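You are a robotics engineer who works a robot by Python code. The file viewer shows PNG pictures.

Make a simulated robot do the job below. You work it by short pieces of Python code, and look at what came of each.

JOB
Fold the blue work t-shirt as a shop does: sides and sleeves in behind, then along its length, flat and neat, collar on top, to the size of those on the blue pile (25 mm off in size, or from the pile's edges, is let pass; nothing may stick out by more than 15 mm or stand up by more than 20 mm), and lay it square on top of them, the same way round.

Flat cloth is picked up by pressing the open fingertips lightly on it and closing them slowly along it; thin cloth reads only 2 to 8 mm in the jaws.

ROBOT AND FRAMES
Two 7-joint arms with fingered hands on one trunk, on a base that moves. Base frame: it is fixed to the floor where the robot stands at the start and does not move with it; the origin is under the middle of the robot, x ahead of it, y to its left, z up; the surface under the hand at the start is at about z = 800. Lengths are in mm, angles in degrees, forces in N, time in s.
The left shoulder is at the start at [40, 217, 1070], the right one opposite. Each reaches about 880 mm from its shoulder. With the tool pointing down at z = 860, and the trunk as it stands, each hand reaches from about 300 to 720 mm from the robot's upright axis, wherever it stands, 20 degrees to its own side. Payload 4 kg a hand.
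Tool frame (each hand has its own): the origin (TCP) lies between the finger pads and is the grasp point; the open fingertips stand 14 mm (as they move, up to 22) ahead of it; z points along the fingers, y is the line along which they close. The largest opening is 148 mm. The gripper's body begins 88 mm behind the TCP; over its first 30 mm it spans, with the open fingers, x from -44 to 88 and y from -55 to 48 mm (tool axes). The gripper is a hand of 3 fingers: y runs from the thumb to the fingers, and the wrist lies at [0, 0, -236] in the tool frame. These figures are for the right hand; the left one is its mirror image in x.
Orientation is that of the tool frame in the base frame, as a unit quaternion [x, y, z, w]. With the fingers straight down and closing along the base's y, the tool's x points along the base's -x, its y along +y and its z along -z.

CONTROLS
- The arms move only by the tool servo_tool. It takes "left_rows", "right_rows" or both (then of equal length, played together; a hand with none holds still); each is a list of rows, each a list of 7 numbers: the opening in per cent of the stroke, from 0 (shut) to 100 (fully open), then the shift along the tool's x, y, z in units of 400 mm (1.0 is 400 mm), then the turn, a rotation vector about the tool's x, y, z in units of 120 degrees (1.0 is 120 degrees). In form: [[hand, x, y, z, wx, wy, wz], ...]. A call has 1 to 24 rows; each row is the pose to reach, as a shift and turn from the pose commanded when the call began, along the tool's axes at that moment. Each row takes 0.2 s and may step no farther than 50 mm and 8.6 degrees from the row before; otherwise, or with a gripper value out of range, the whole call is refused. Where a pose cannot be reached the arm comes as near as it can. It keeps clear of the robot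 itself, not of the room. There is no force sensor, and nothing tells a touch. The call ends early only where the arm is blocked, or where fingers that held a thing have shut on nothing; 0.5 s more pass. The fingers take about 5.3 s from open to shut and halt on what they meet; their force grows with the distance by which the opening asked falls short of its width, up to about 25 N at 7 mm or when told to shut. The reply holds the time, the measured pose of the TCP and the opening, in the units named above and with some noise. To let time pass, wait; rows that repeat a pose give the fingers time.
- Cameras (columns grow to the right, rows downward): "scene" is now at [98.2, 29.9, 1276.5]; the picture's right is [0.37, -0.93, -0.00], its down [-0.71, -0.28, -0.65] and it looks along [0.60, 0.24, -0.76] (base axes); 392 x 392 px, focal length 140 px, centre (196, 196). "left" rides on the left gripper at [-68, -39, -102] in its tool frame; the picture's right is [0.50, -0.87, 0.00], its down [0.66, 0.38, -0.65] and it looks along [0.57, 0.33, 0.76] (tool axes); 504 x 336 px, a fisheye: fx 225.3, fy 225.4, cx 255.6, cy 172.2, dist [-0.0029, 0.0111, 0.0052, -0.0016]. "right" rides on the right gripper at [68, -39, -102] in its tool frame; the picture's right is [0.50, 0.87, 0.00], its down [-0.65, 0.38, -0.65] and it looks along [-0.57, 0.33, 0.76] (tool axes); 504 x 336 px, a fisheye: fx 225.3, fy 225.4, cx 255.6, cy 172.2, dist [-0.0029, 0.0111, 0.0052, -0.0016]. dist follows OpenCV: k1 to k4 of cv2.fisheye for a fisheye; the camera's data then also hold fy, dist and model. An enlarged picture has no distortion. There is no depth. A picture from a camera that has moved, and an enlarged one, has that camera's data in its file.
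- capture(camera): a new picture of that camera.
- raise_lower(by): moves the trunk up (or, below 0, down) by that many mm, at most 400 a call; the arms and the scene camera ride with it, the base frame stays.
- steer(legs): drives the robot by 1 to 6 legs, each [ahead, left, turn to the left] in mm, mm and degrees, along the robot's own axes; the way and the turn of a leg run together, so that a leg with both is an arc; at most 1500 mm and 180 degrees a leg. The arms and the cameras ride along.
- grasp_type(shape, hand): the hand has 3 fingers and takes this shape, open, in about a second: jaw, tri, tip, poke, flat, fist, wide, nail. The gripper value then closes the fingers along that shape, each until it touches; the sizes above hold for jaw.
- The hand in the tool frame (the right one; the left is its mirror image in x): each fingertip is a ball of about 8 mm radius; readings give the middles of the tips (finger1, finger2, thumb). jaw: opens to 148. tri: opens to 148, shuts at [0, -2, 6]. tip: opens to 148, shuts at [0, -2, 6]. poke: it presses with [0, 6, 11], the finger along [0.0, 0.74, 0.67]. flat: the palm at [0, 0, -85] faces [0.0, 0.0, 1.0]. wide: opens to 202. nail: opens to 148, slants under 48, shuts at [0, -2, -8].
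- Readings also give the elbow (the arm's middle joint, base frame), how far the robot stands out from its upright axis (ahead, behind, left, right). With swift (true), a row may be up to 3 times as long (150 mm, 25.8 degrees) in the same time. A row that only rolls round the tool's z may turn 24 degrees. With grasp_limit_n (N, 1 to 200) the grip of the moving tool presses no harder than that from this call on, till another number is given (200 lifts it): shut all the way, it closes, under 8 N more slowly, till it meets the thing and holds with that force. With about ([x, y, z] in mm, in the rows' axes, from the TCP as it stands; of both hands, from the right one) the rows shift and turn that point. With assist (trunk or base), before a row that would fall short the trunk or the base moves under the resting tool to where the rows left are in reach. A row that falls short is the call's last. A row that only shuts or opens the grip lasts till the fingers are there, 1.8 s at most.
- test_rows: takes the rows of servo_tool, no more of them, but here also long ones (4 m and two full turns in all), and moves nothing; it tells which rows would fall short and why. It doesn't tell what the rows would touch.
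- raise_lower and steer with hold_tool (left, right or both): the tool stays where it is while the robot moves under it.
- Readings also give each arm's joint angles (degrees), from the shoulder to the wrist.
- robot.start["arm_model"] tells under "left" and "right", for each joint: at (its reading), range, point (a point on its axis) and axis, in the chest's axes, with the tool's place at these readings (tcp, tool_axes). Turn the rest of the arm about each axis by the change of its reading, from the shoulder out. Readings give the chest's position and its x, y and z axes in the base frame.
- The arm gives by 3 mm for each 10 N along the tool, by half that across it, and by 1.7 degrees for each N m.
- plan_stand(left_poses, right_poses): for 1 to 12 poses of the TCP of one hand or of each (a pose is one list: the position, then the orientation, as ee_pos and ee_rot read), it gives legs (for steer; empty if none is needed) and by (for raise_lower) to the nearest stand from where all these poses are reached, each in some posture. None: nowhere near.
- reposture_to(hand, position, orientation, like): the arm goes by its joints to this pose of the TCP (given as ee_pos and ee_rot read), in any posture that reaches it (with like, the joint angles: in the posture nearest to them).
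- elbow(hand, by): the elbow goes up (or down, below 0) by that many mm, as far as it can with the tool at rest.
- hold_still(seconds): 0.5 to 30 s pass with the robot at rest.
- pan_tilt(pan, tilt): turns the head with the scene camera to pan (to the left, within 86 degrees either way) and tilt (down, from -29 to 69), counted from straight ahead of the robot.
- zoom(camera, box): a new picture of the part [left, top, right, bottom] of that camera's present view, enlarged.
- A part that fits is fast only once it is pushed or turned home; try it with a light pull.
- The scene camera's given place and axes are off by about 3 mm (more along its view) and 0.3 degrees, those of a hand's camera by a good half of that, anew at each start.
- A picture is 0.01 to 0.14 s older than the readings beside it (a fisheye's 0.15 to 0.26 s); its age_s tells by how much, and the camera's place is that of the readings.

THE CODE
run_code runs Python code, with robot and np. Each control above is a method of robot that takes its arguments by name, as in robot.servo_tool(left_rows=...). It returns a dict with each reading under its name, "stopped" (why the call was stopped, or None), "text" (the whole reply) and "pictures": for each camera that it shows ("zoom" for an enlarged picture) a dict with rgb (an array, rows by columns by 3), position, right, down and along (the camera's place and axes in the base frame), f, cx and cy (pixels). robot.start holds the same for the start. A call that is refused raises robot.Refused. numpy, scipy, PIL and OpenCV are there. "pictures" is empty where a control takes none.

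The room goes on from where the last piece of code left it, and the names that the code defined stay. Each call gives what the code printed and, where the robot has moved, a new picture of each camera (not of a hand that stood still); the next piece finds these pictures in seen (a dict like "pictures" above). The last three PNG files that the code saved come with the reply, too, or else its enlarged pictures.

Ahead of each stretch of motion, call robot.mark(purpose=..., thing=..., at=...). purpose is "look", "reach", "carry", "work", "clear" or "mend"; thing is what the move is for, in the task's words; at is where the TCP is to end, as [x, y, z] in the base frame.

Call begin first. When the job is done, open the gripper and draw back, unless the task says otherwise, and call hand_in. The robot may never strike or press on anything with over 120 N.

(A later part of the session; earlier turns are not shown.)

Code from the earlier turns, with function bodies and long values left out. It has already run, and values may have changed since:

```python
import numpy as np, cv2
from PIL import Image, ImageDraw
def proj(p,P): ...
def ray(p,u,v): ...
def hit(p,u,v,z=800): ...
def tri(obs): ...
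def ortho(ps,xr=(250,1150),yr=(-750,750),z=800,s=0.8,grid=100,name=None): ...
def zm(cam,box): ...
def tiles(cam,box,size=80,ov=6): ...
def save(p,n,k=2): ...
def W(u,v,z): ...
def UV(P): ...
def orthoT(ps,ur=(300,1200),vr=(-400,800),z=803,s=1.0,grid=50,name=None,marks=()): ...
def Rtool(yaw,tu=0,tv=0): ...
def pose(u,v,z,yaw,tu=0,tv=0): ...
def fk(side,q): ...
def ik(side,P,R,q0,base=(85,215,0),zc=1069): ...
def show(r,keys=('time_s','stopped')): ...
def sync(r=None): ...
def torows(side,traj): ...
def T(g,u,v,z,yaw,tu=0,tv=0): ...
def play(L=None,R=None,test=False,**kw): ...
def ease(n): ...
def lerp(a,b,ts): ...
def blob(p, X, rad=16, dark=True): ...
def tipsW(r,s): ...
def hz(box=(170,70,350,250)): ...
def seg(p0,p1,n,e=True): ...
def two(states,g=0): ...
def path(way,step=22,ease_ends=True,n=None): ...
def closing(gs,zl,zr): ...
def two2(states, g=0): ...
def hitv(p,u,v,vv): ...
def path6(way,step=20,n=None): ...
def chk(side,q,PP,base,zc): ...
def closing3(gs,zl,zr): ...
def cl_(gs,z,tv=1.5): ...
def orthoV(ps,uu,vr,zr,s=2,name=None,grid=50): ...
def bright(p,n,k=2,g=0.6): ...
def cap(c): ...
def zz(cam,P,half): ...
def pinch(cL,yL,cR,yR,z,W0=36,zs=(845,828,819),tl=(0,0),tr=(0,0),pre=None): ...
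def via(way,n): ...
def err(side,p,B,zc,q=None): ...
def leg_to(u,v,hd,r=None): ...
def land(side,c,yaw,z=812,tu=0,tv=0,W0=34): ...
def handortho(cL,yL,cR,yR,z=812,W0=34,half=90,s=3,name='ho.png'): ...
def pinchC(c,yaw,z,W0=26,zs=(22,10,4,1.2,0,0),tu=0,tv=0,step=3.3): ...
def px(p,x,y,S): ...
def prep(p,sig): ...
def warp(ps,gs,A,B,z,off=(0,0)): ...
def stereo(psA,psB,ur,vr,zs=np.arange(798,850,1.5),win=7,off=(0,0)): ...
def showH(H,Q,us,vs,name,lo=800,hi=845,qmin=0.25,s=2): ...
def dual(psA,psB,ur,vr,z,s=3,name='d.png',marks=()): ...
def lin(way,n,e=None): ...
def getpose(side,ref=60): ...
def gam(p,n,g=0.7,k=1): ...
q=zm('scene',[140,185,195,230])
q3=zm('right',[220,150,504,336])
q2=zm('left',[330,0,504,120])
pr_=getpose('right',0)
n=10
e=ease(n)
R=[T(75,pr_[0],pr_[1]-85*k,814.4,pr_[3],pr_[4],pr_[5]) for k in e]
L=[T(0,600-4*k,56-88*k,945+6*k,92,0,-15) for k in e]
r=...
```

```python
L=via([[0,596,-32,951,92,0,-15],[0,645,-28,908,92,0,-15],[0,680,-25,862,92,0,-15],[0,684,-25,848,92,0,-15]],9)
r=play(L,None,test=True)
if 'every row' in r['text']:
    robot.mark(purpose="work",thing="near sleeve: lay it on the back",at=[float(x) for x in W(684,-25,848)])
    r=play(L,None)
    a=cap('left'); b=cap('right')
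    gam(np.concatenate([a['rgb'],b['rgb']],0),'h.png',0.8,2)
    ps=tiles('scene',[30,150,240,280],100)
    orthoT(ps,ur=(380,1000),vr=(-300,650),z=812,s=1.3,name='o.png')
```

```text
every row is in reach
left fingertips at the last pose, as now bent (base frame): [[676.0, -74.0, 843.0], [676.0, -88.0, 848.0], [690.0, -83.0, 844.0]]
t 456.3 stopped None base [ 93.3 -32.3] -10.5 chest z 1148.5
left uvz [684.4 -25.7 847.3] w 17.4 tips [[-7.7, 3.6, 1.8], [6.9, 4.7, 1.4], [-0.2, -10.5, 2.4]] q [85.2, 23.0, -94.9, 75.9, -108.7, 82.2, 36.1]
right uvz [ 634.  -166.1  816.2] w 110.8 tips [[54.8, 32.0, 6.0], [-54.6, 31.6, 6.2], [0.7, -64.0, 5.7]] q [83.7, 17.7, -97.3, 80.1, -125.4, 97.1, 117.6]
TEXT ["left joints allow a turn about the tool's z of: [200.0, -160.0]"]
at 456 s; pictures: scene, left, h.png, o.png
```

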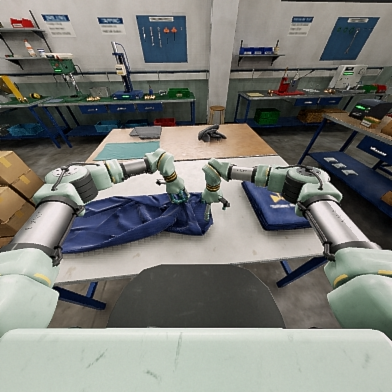

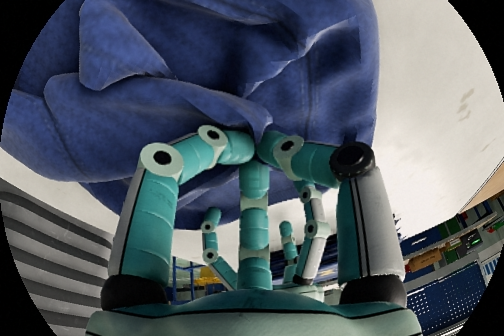

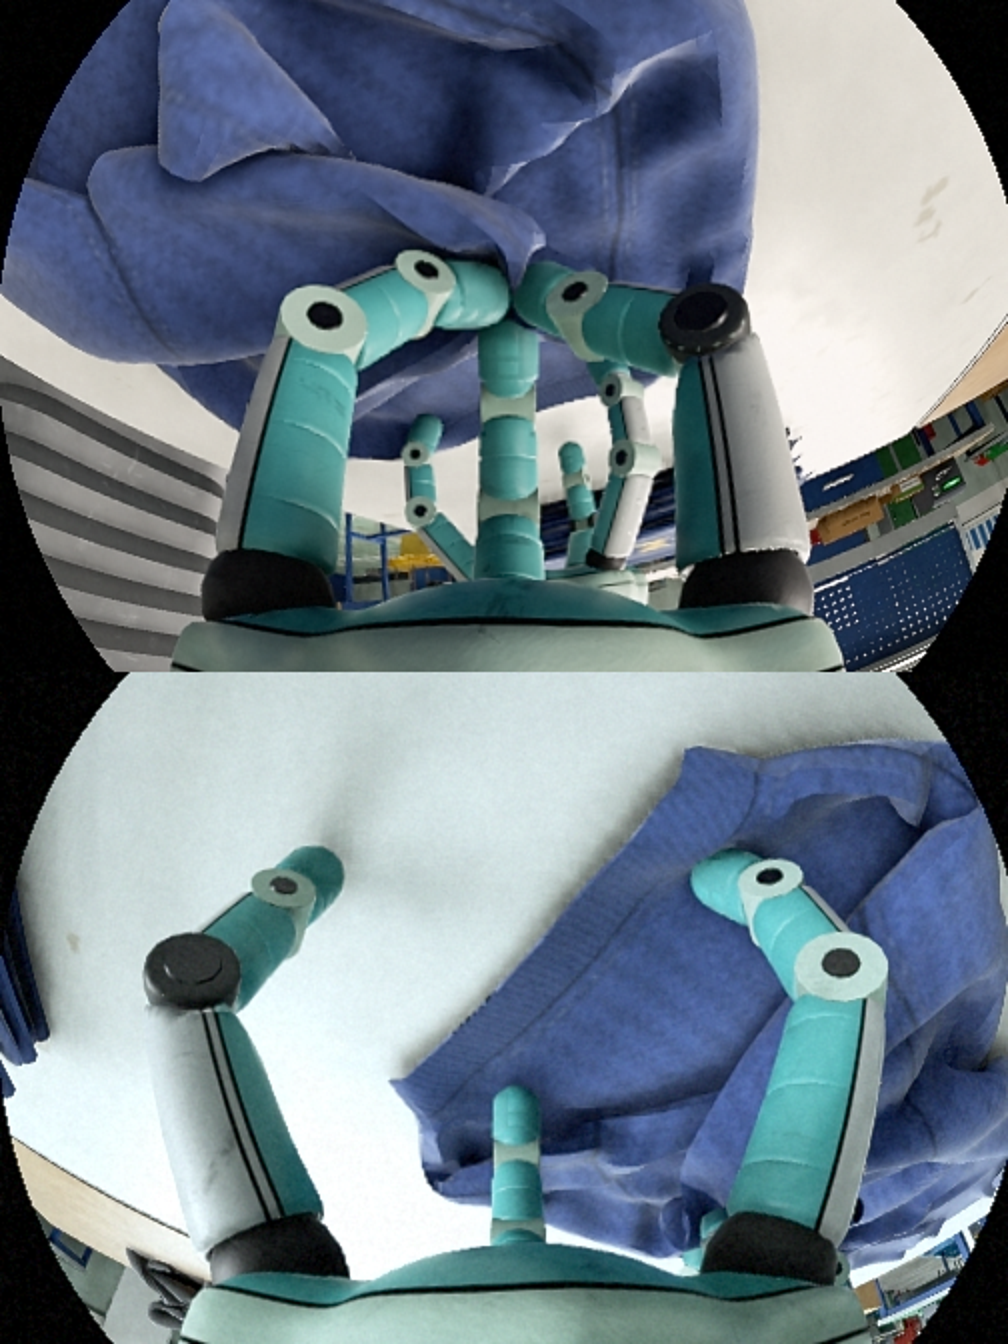

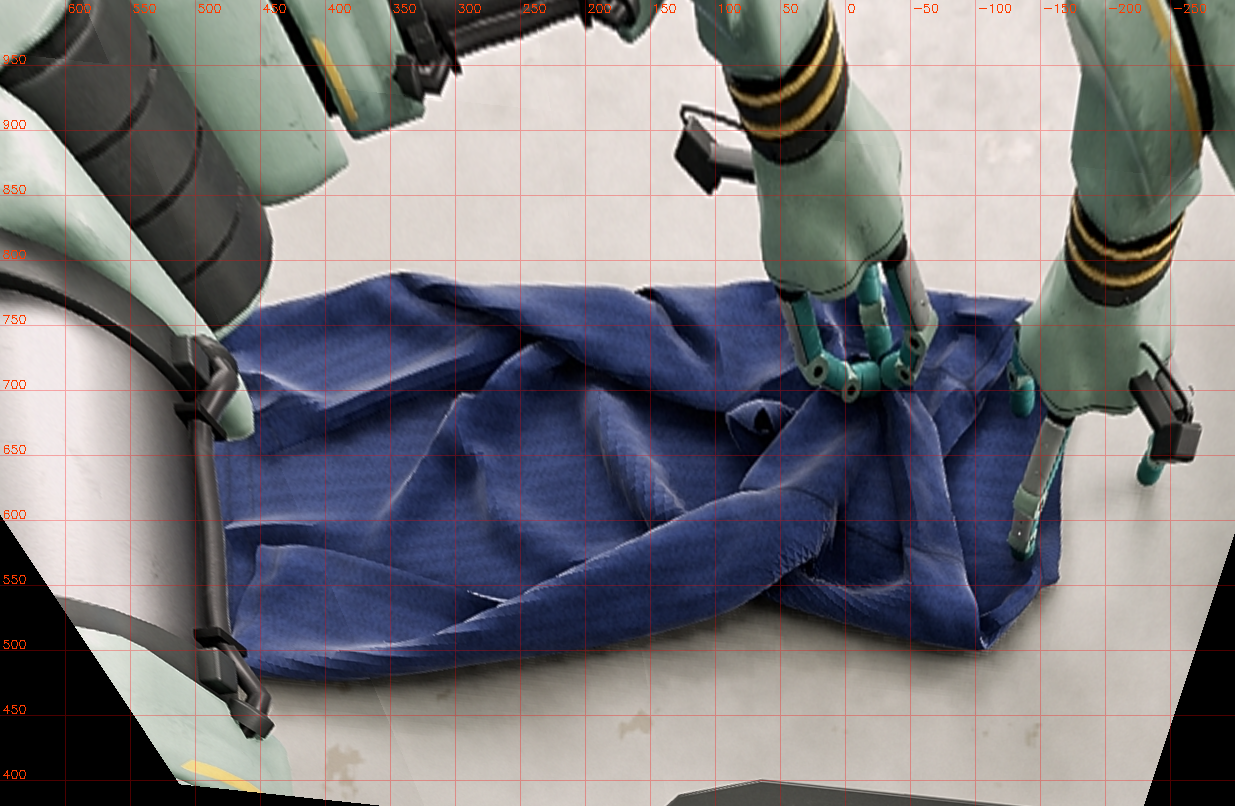

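```python
robot.mark(purpose="clear",thing="near sleeve and yoke: let go",at=[float(x) for x in W(560,150,950)])
L=[T(0,683,-25,841,92,0,-15)]+[T(g,682,-25,838,92,0,-15) for g in (4,8,12,16,20,24,28)]
r=play(L,None)
pr_=getpose('right',0)
L=via([[28,682,-25,838,92,0,-15],[28,678,-18,880,92,0,-14],[30,620,90,945,105,0,-6],[33,540,260,950,120,0,0]],14)
R=via([[75,pr_[0],pr_[1],814.4,0,0,-2],[72,pr_[0],pr_[1]-4,860,0,0,-2],[50,590,-250,930,0,0,0],[33,530,-330,950,0,0,0]],14)
r=play(L,R,test=True)
if 'every row' in r['text']:
    r=play(L,R)
    robot.mark(purpose="reach",thing="ends of the near side fold",at=[float(x) for x in W(505,470,900)])
    r=robot.steer(legs=[leg_to(90,180,0)]); show(r); sync()
    ps=tiles('scene',[90,150,310,280],100)
    orthoT(ps,ur=(380,900),vr=(-300,650),z=812,s=1.4,name='o.png')
    a=cap('left'); b=cap('right')
    gam(np.concatenate([a['rgb'],b['rgb']],0),'h.png',0.8,2)
```

```text
t 458.8 stopped None base [ 93.3 -32.3] -10.5 chest z 1148.5
left uvz [682.9 -25.1 837.2] w 39.8 tips [[-24.8, 13.6, 6.2], [25.7, 13.9, 6.2], [-0.3, -28.1, 5.6]] q [84.1, 23.1, -95.0, 76.1, -109.2, 81.2, 36.5]
right uvz [ 634.  -166.2  816.4] w 110.8 tips [[55.6, 33.1, 5.6], [-54.6, 31.6, 6.2], [0.7, -64.0, 5.7]] q [83.7, 17.7, -97.3, 80.2, -125.5, 97.0, 117.7]
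TEXT ["left joints allow a turn about the tool's z of: [210.0, -160.0]"]
every row is in reach
left fingertips at the last pose, as now bent (base frame): [[536.0, 230.0, 944.0], [558.0, 185.0, 944.0], [585.0, 226.0, 944.0]]
right fingertips at the last pose, as now bent (base frame): [[449.0, -338.0, 946.0], [558.0, -347.0, 945.0], [496.0, -439.0, 945.0]]
t 462.4 stopped None base [ 93.3 -32.3] -10.5 chest z 1148.1
left uvz [539.7 259.4 949.6] w 47.1 tips [[-28.4, 16.7, 6.9], [27.9, 16.0, 6.1], [0.9, -31.4, 6.0]] q [108.0, 65.4, -105.4, 118.0, -116.7, 105.6, 54.2]
right uvz [ 529.3 -332.9  950.8] w 48.6 tips [[27.2, 16.4, 4.5], [-28.5, 15.6, 6.0], [0.7, -32.5, 6.5]] q [99.5, 49.9, -95.8, 109.8, -118.6, 108.5, 108.9]
TEXT ["left joints allow a turn about the tool's z of: [230.0, -120.0]", "right joints allow a turn about the tool's z of: [90.0, -280.0]"]
t 464.9 stopped None base [ 88.6 173.7] -4.9 chest z 1148.1
left uvz [506.6 511.3 949.8] w 47.1 tips [[-28.4, 16.7, 6.9], [27.9, 16.0, 6.1], [0.9, -31.4, 6.0]] q [108.0, 65.3, -105.4, 118.0, -116.7, 105.6, 54.2]
right uvz [554.8 -78.4 950.6] w 48.6 tips [[28.3, 15.7, 4.8], [-28.5, 15.6, 6.0], [0.7, -32.5, 6.5]] q [99.6, 49.8, -95.8, 109.8, -118.6, 108.6, 109.0]
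at 465 s; pictures: scene, right, left, o.png, h.png
```

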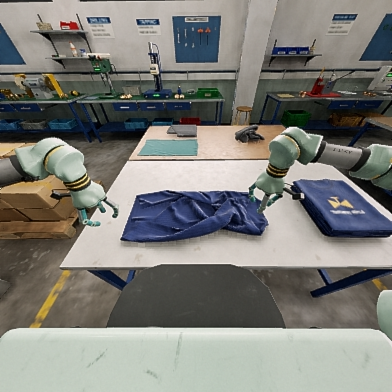

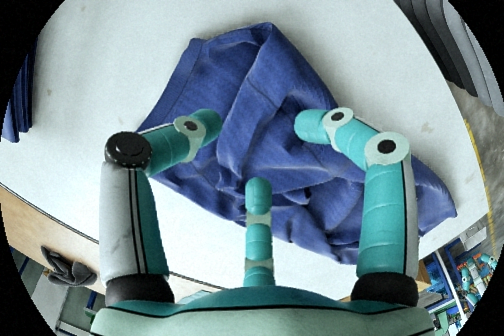

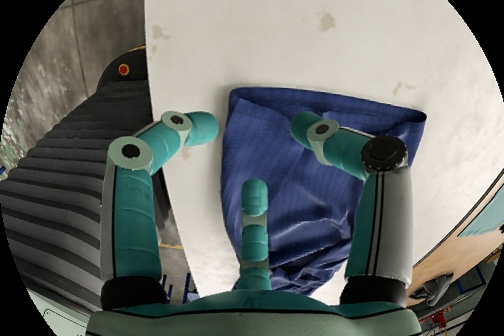

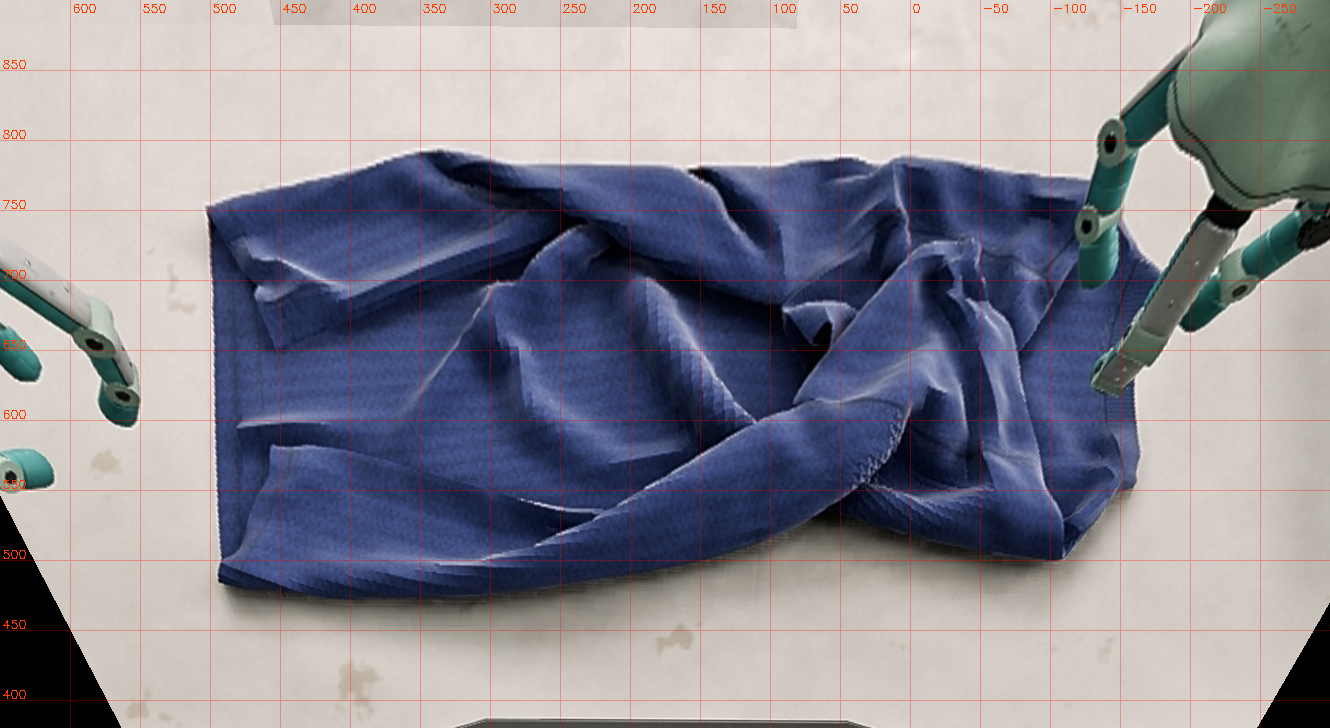

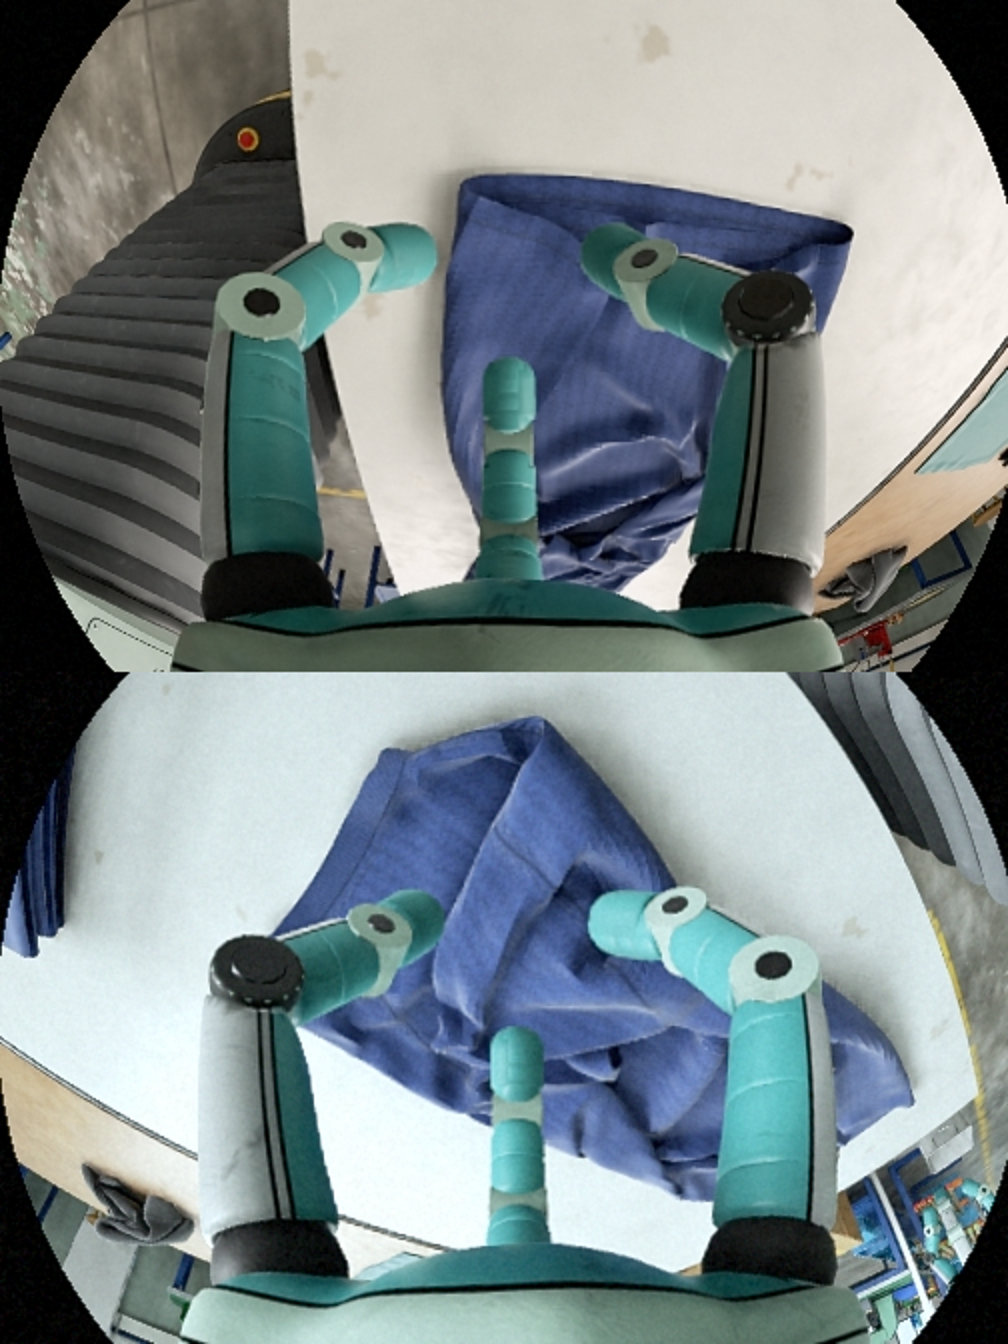

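```python
pr=tiles('right',[120,0,380,200],130)
pl=tiles('left',[200,60,440,240],130)
ims=[]
for p_,ur,vr,mk in ((pl,(460,660),(350,530),[(512,448)]),(pr,(460,660),(-190,-10),[(525,-85)])):
    orthoT(p_,ur=ur,vr=vr,z=815,s=3.5,grid=25,name='_t.png',marks=mk); ims.append(np.array(Image.open('_t.png')))
import os; os.remove('_t.png')
gam(np.concatenate(ims,1),'d.png',0.75)
```

```text
at 465 s; pictures: d.png
```

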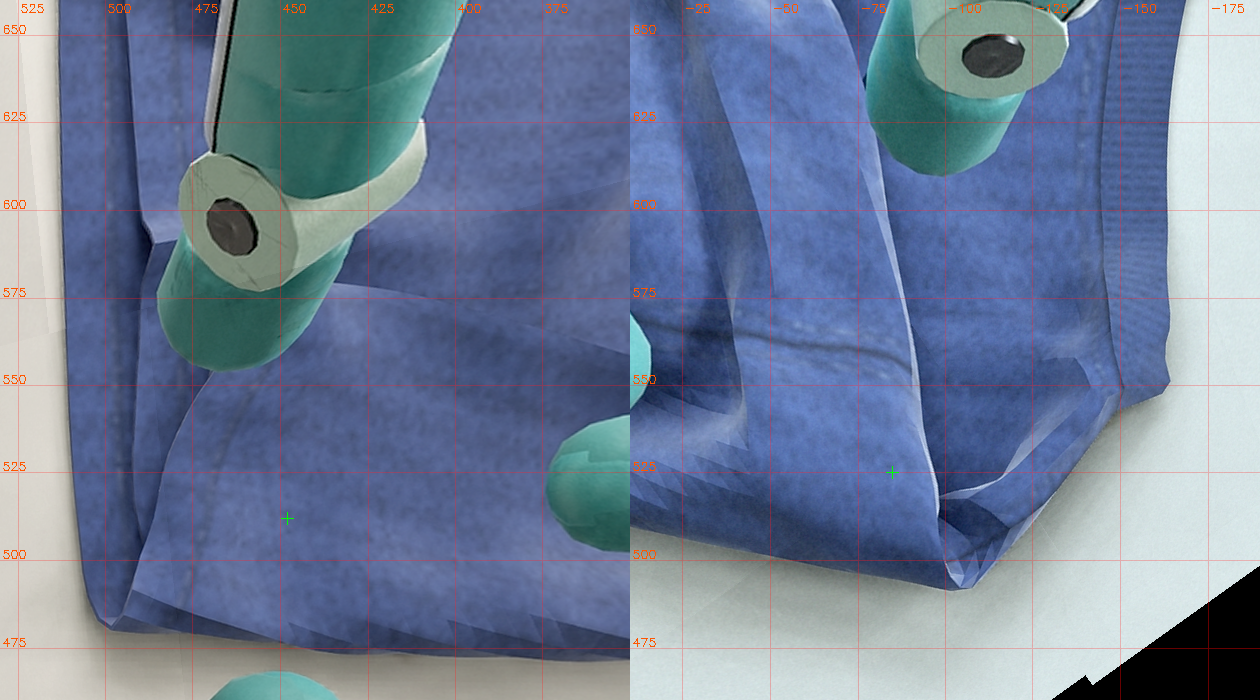

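```python
pL=getpose('left',120); pR=getpose('right',0); print(pL,pR)
L=via([[33,*pL],[22,510,470,880,120,0,0],[16,510,455,840,120,0,0]],8)+[T(16,510,455,z,120) for z in (826,818,815,814.4,814.4)]
R=via([[33,*pR],[22,532,-75,885,0,0,0],[16,526,-74,845,0,0,0]],8)+[T(16,526,-74,z,0) for z in (828,818,815,814.4,814.4)]
r=play(L,R,test=True)
if 'every row' in r['text']:
    robot.mark(purpose="reach",thing="ends of the near side fold",at=[float(x) for x in W(510,455,814)])
    r=play(L,R)
    robot.mark(purpose="mend",thing="near side fold: stretch it straight",at=[float(x) for x in W(446,491,814)])
    L=lin([[16,510,455,814.4,120,0,0],[16,504,480,814.4,120,0,0],[16,490,490,814.4,120,0,0]],8)
    R=lin([[16,526,-74,814.4,0,0,0],[16,517,-96,814.4,0,0,0],[16,500,-104,814.4,0,0,0]],8)
    r=play(L,R)
    ps=tiles('scene',[90,150,310,280],100)
    orthoT(ps,ur=(380,900),vr=(-300,650),z=812,s=1.4,name='o.png')
    a=cap('left'); b=cap('right')
    gam(np.concatenate([a['rgb'],b['rgb']],0),'h.png',0.8,2)
```

```text
[np.float64(506.6059072223802), np.float64(511.32993728842933), np.float64(949.8), np.float64(125.72218437589817), np.float64(0.2562437326121672), np.float64(0.00794658038143327)] [np.float64(554.7899315627301), np.float64(-78.40498604439195), np.float64(950.6), np.float64(5.502127811933121), np.float64(-0.1141348748649587), np.float64(-0.010188401622939488)]
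every row is in reach
left fingertips at the last pose, as now bent (base frame): [[519.0, 431.0, 807.0], [543.0, 380.0, 808.0], [575.0, 426.0, 808.0]]
right fingertips at the last pose, as now bent (base frame): [[492.0, -98.0, 810.0], [547.0, -103.0, 809.0], [516.0, -148.0, 809.0]]
t 468.0 stopped None base [ 88.6 173.6] -4.9 chest z 1148.2
left uvz [510.3 455.2 818.1] w 23.4 tips [[-16.0, 10.0, 5.6], [15.5, 10.1, 5.3], [0.0, -18.8, 5.8]] q [88.0, 56.3, -106.0, 117.6, -126.0, 89.1, 66.8]
right uvz [525.8 -74.1 818.1] w 23.9 tips [[16.4, 9.9, 5.7], [-16.8, 10.2, 4.8], [-0.1, -19.2, 5.8]] q [81.6, 50.9, -96.9, 114.4, -129.8, 96.0, 125.2]
TEXT ["left joints allow a turn about the tool's z of: [250.0, -140.0]", "right joints allow a turn about the tool's z of: [70.0, -310.0]"]
t 470.2 stopped None base [ 88.6 173.6] -4.9 chest z 1148.2
left uvz [492.  489.  818.1] w 24.7 tips [[-17.6, 8.8, 4.9], [16.9, 8.8, 5.8], [-0.3, -19.7, 6.6]] q [89.7, 62.6, -108.7, 120.4, -126.1, 87.3, 63.9]
right uvz [ 502.3 -103.   818.1] w 25.0 tips [[15.8, 8.7, 6.5], [-18.0, 9.6, 5.5], [0.3, -20.9, 5.9]] q [81.1, 57.1, -97.0, 119.2, -130.6, 95.2, 124.2]
TEXT ["left joints allow a turn about the tool's z of: [240.0, -140.0]", "right joints allow a turn about the tool's z of: [80.0, -310.0]"]
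at 471 s; pictures: scene, right, left, o.png, h.png
```

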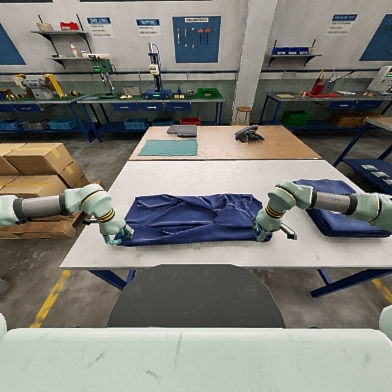

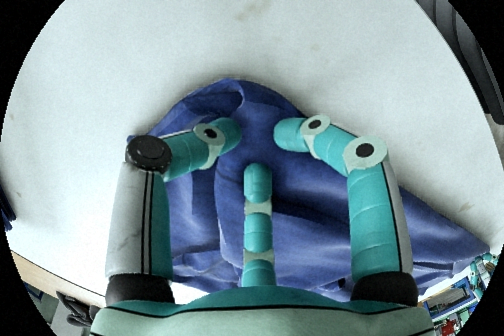

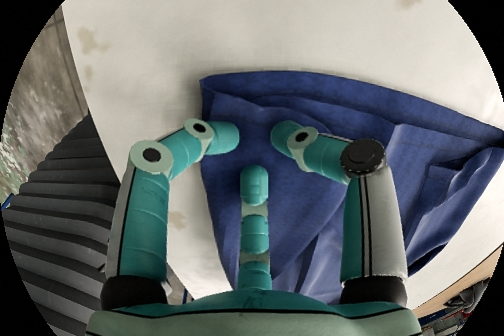

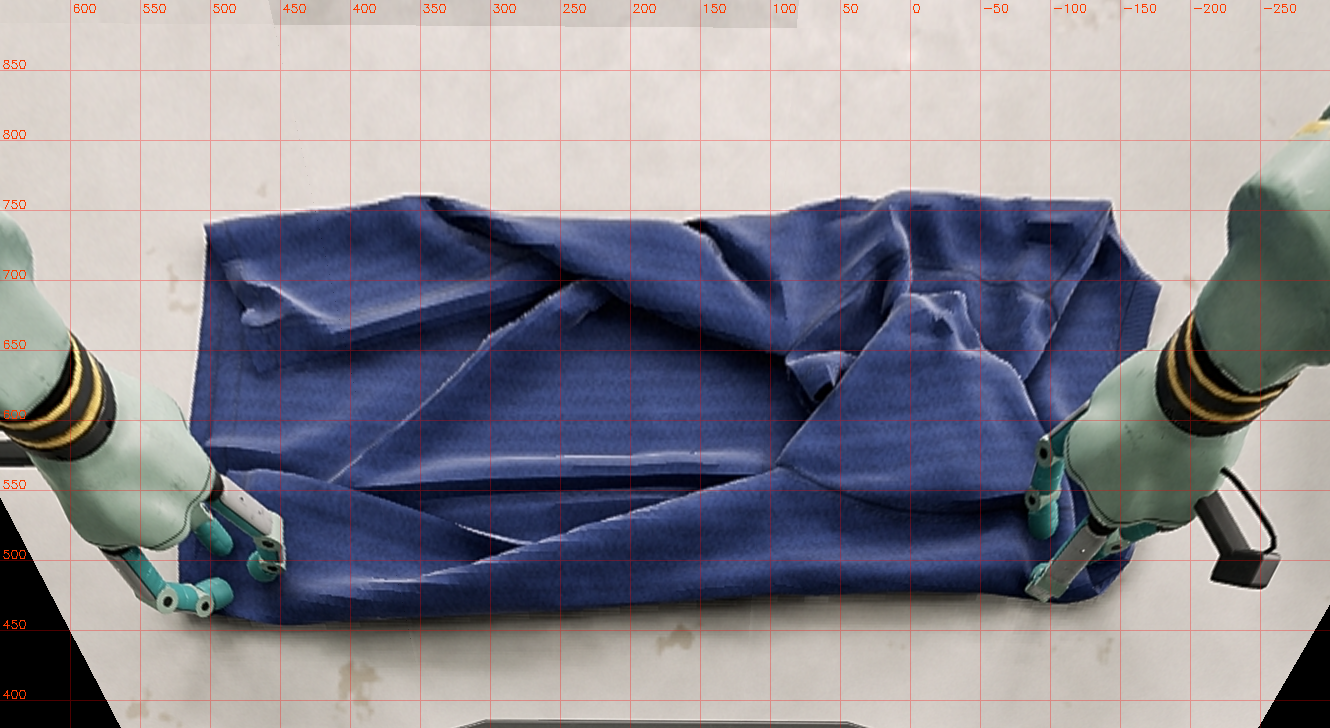

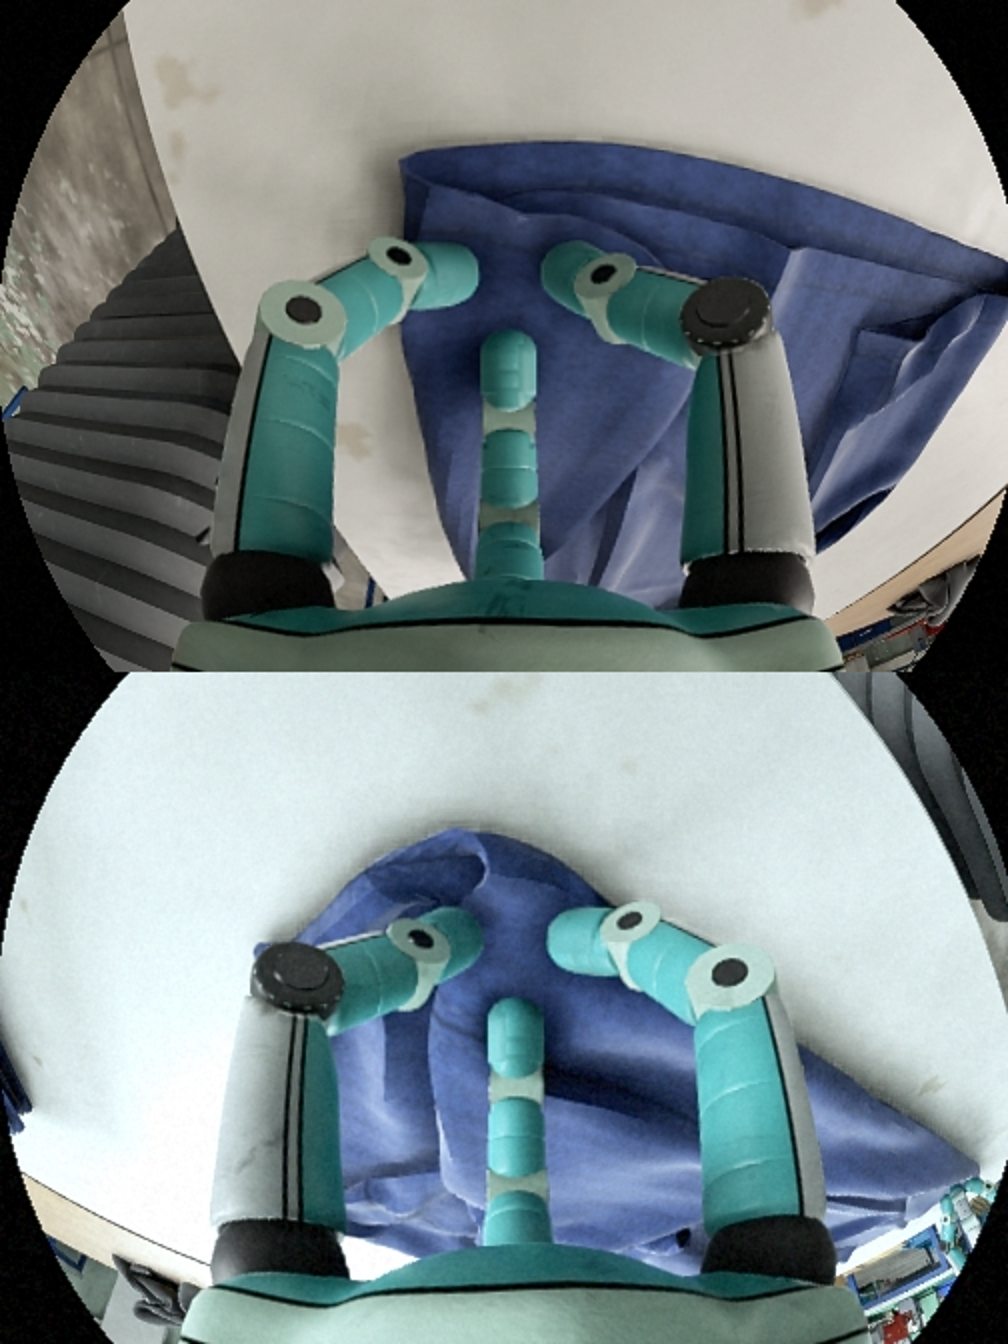

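```python
L=via([[16,490,490,814.4,120,0,0],[16,492,489,850,120,0,0],[16,600,475,895,140,0,0],[16,700,462,890,160,3,0]],12)
R=via([[16,500,-104,814.4,0,0,0],[16,502,-103,850,0,0,0],[16,605,-102,900,0,0,0],[16,712,-100,895,0,3,0]],12)
r=play(L,R,test=True)
if 'every row' in r['text']:
    robot.mark(purpose="reach",thing="ends of the far side fold",at=[float(x) for x in W(718,458,814)])
    r=play(L,R)
    ps=tiles('scene',[90,150,310,280],100)
    orthoT(ps,ur=(380,900),vr=(-300,650),z=812,s=1.4,name='o.png')
    pr=tiles('right',[120,20,420,260],130)
    pl=tiles('left',[100,20,420,260],130)
    ims=[]
    for p_,ur,vr,mk in ((pl,(590,790),(350,530),[(718,458)]),(pr,(590,790),(-190,-10),[(727,-98)])):
        orthoT(p_,ur=ur,vr=vr,z=815,s=3.5,grid=25,name='_t.png',marks=mk); ims.append(np.array(Image.open('_t.png')))
    os.remove('_t.png')
    gam(np.concatenate(ims,1),'d.png',0.75)
```

```text
every row is in reach
left fingertips at the last pose, as now bent (base frame): [[717.0, 402.0, 883.0], [747.0, 387.0, 884.0], [744.0, 422.0, 884.0]]
right fingertips at the last pose, as now bent (base frame): [[686.0, -147.0, 890.0], [720.0, -149.0, 890.0], [700.0, -177.0, 889.0]]
t 473.8 stopped None base [ 88.6 173.6] -4.9 chest z 1147.4
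left uvz [700.6 462.3 889.7] w 24.2 tips [[-17.9, 9.2, 5.9], [17.3, 10.2, 6.2], [-0.3, -19.7, 6.6]] q [92.6, 38.4, -98.9, 72.9, -117.2, 97.1, 75.1]
right uvz [ 712.4 -100.1  894.8] w 23.9 tips [[18.3, 10.0, 6.3], [-16.6, 10.4, 5.2], [0.4, -19.5, 6.5]] q [91.6, 34.7, -96.2, 68.2, -119.1, 99.6, 92.2]
TEXT ["left joints allow a turn about the tool's z of: [250.0, -120.0]", "right joints allow a turn about the tool's z of: [100.0, -260.0]"]
at 474 s; pictures: scene, right, left, o.png, d.png
```

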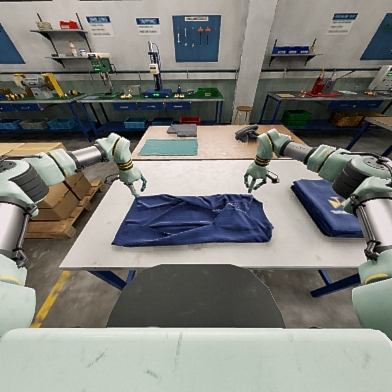

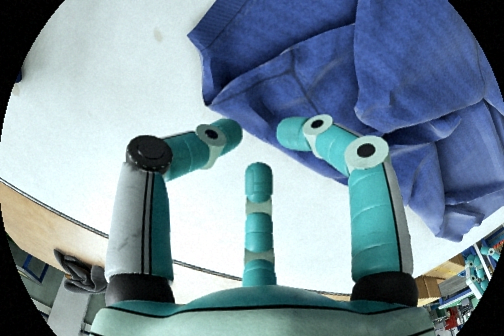

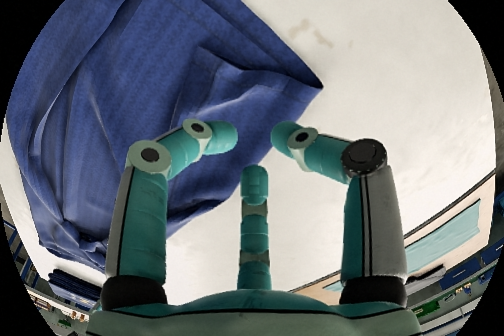

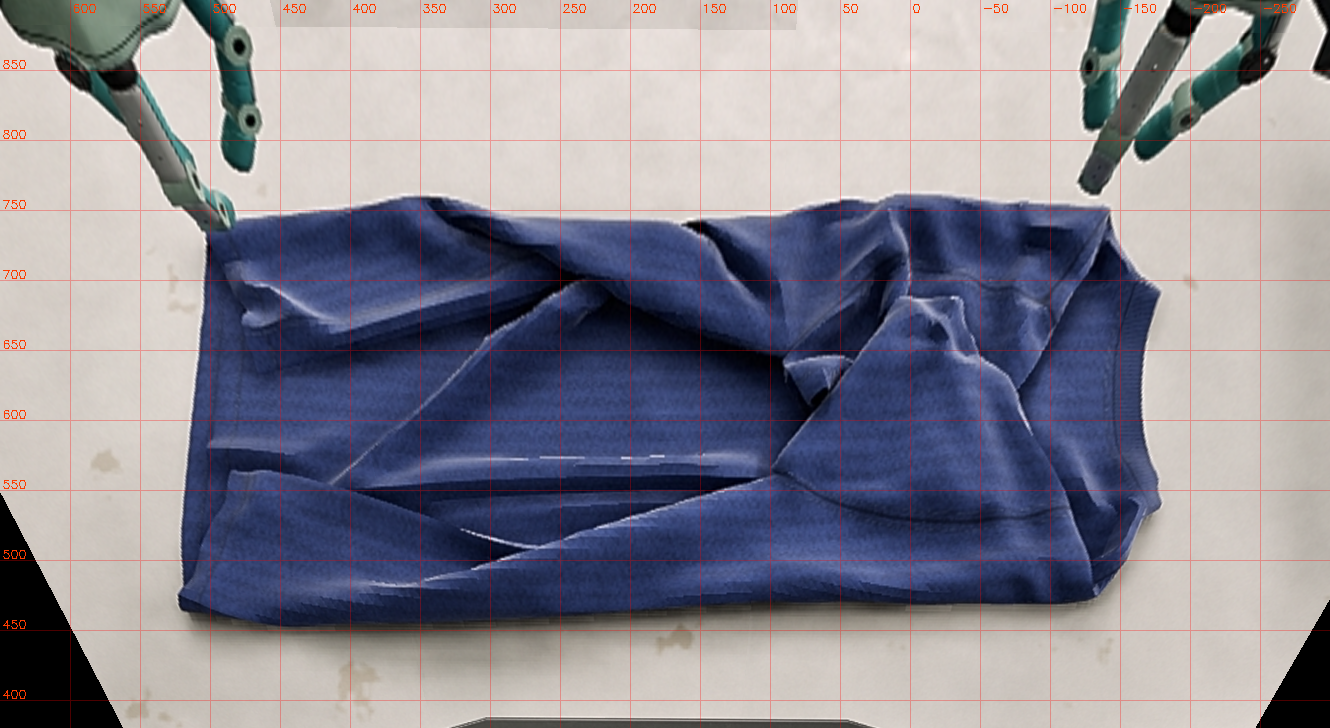

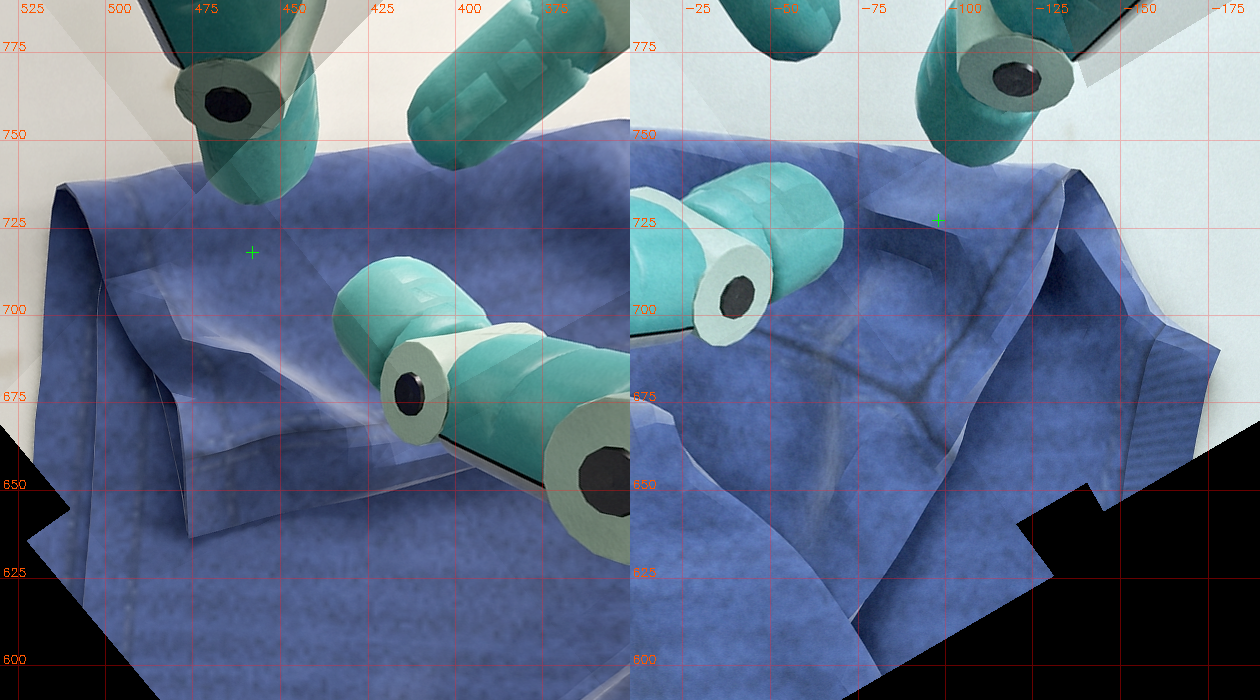

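```python
L=via([[16,700,462,890,160,3,0],[16,712,460,850,172,1,0],[16,714,460,832,175,0,0]],5)+[T(16,714,460,z,175) for z in (822,816,814.4,814.4)]
R=via([[16,712,-100,895,0,3,0],[16,720,-97,855,0,1,0],[16,721,-96,836,0,0,0]],5)+[T(16,721,-96,z,0) for z in (824,816,814.4,814.4)]
L2=lin([[16,714,460,814.4,175,0,0],[16,721,477,814.4,175,0,0],[16,740,482,814.4,175,0,0]],8)
R2=lin([[16,721,-96,814.4,0,0,0],[16,726,-104,814.4,0,0,0],[16,742,-107,814.4,0,0,0]],8)
r=play(L+L2,R+R2,test=True)
if 'every row' in r['text']:
    r=play(L,R)
    robot.mark(purpose="mend",thing="far side fold: stretch it straight",at=[float(x) for x in W(740,482,814)])
    r=play(L2,R2)
    ps=tiles('scene',[90,150,310,280],100)
    orthoT(ps,ur=(380,900),vr=(-300,650),z=812,s=1.4,name='o.png')
    a=cap('left'); b=cap('right')
    gam(np.concatenate([a['rgb'],b['rgb']],0),'h.png',0.8,2)
```

```text
every row is in reach
left fingertips at the last pose, as now bent (base frame): [[759.0, 413.0, 808.0], [792.0, 408.0, 808.0], [781.0, 440.0, 808.0]]
right fingertips at the last pose, as now bent (base frame): [[714.0, -156.0, 809.0], [749.0, -158.0, 809.0], [729.0, -187.0, 809.0]]
t 476.2 stopped None base [ 88.6 173.6] -4.9 chest z 1147.5
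left uvz [714.3 460.1 818.5] w 22.4 tips [[-17.9, 9.2, 5.9], [17.3, 10.2, 6.2], [0.4, -19.2, 5.7]] q [84.2, 32.3, -97.3, 59.6, -117.1, 93.6, 84.8]
right uvz [721.3 -95.6 817.9] w 23.9 tips [[17.3, 9.8, 5.9], [-16.6, 10.4, 5.2], [0.4, -19.0, 5.9]] q [83.6, 28.9, -96.1, 55.8, -117.9, 94.5, 88.6]
TEXT ["left joints allow a turn about the tool's z of: [260.0, -90.0]", "right joints allow a turn about the tool's z of: [90.0, -260.0]"]
t 478.4 stopped None base [ 88.6 173.6] -4.9 chest z 1147.4
left uvz [739.6 481.2 818.5] w 23.4 tips [[-17.0, 9.1, 6.4], [16.3, 9.5, 6.3], [-0.1, -20.8, 6.0]] q [83.9, 27.8, -97.6, 44.8, -114.6, 94.2, 74.0]
right uvz [ 742.1 -106.4  818.2] w 23.4 tips [[17.3, 9.8, 5.9], [-17.8, 8.7, 5.6], [-0.1, -21.1, 5.4]] q [83.5, 24.5, -96.3, 43.7, -116.1, 95.0, 80.4]
TEXT ["left joints allow a turn about the tool's z of: [240.0, -100.0]", "right joints allow a turn about the tool's z of: [100.0, -250.0]"]
at 478 s; pictures: scene, right, left, o.png, h.png
```

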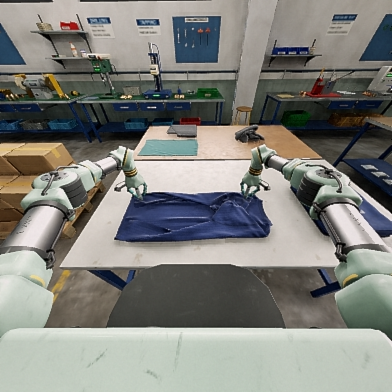

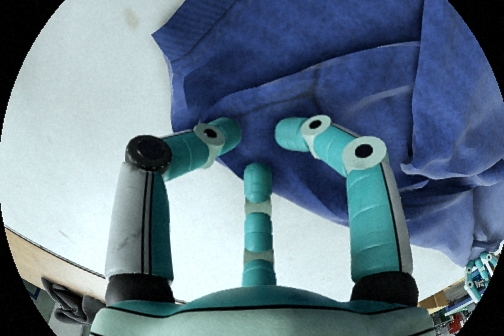

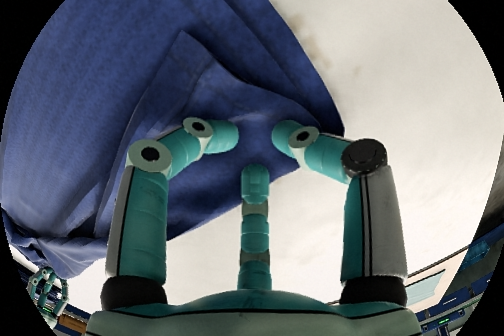

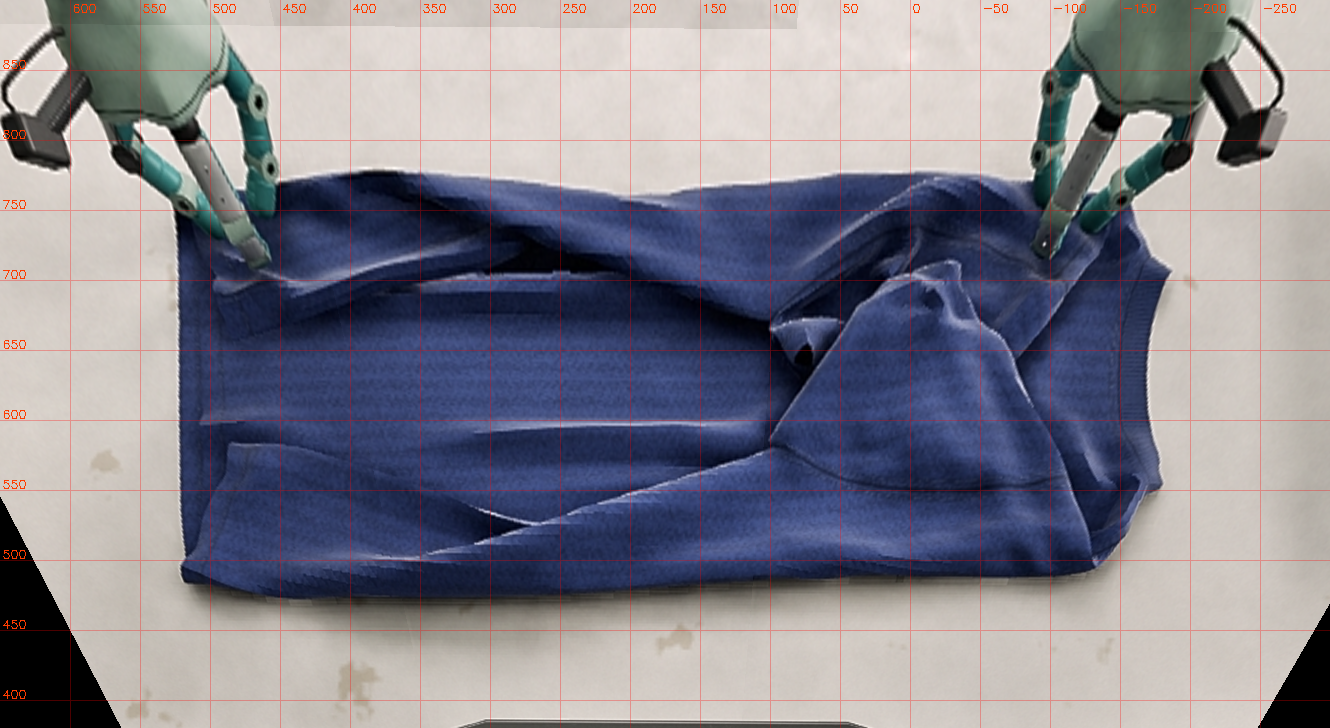

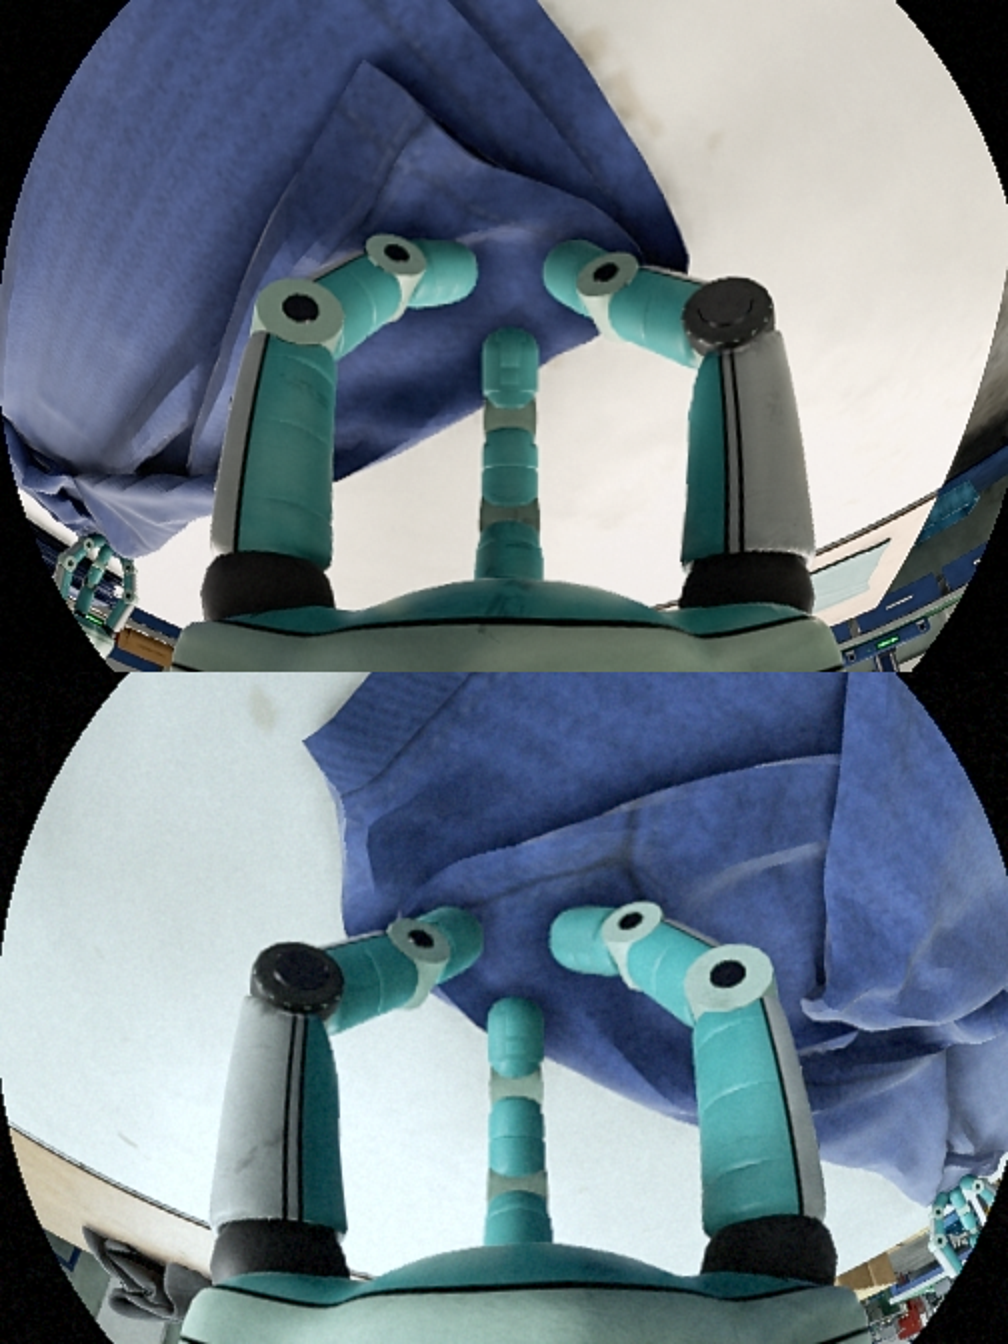

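```python
q=zm('scene',[125,185,205,250]); gam(q,'z.png',0.6,2.8)
q=zm('scene',[195,185,275,250]); gam(q,'z2.png',0.6,2.8)
q=zm('left',[30,120,190,280]); gam(q,'z3.png',0.6,2)
```

```text
at 478 s; pictures: z.png, z2.png, z3.png
```

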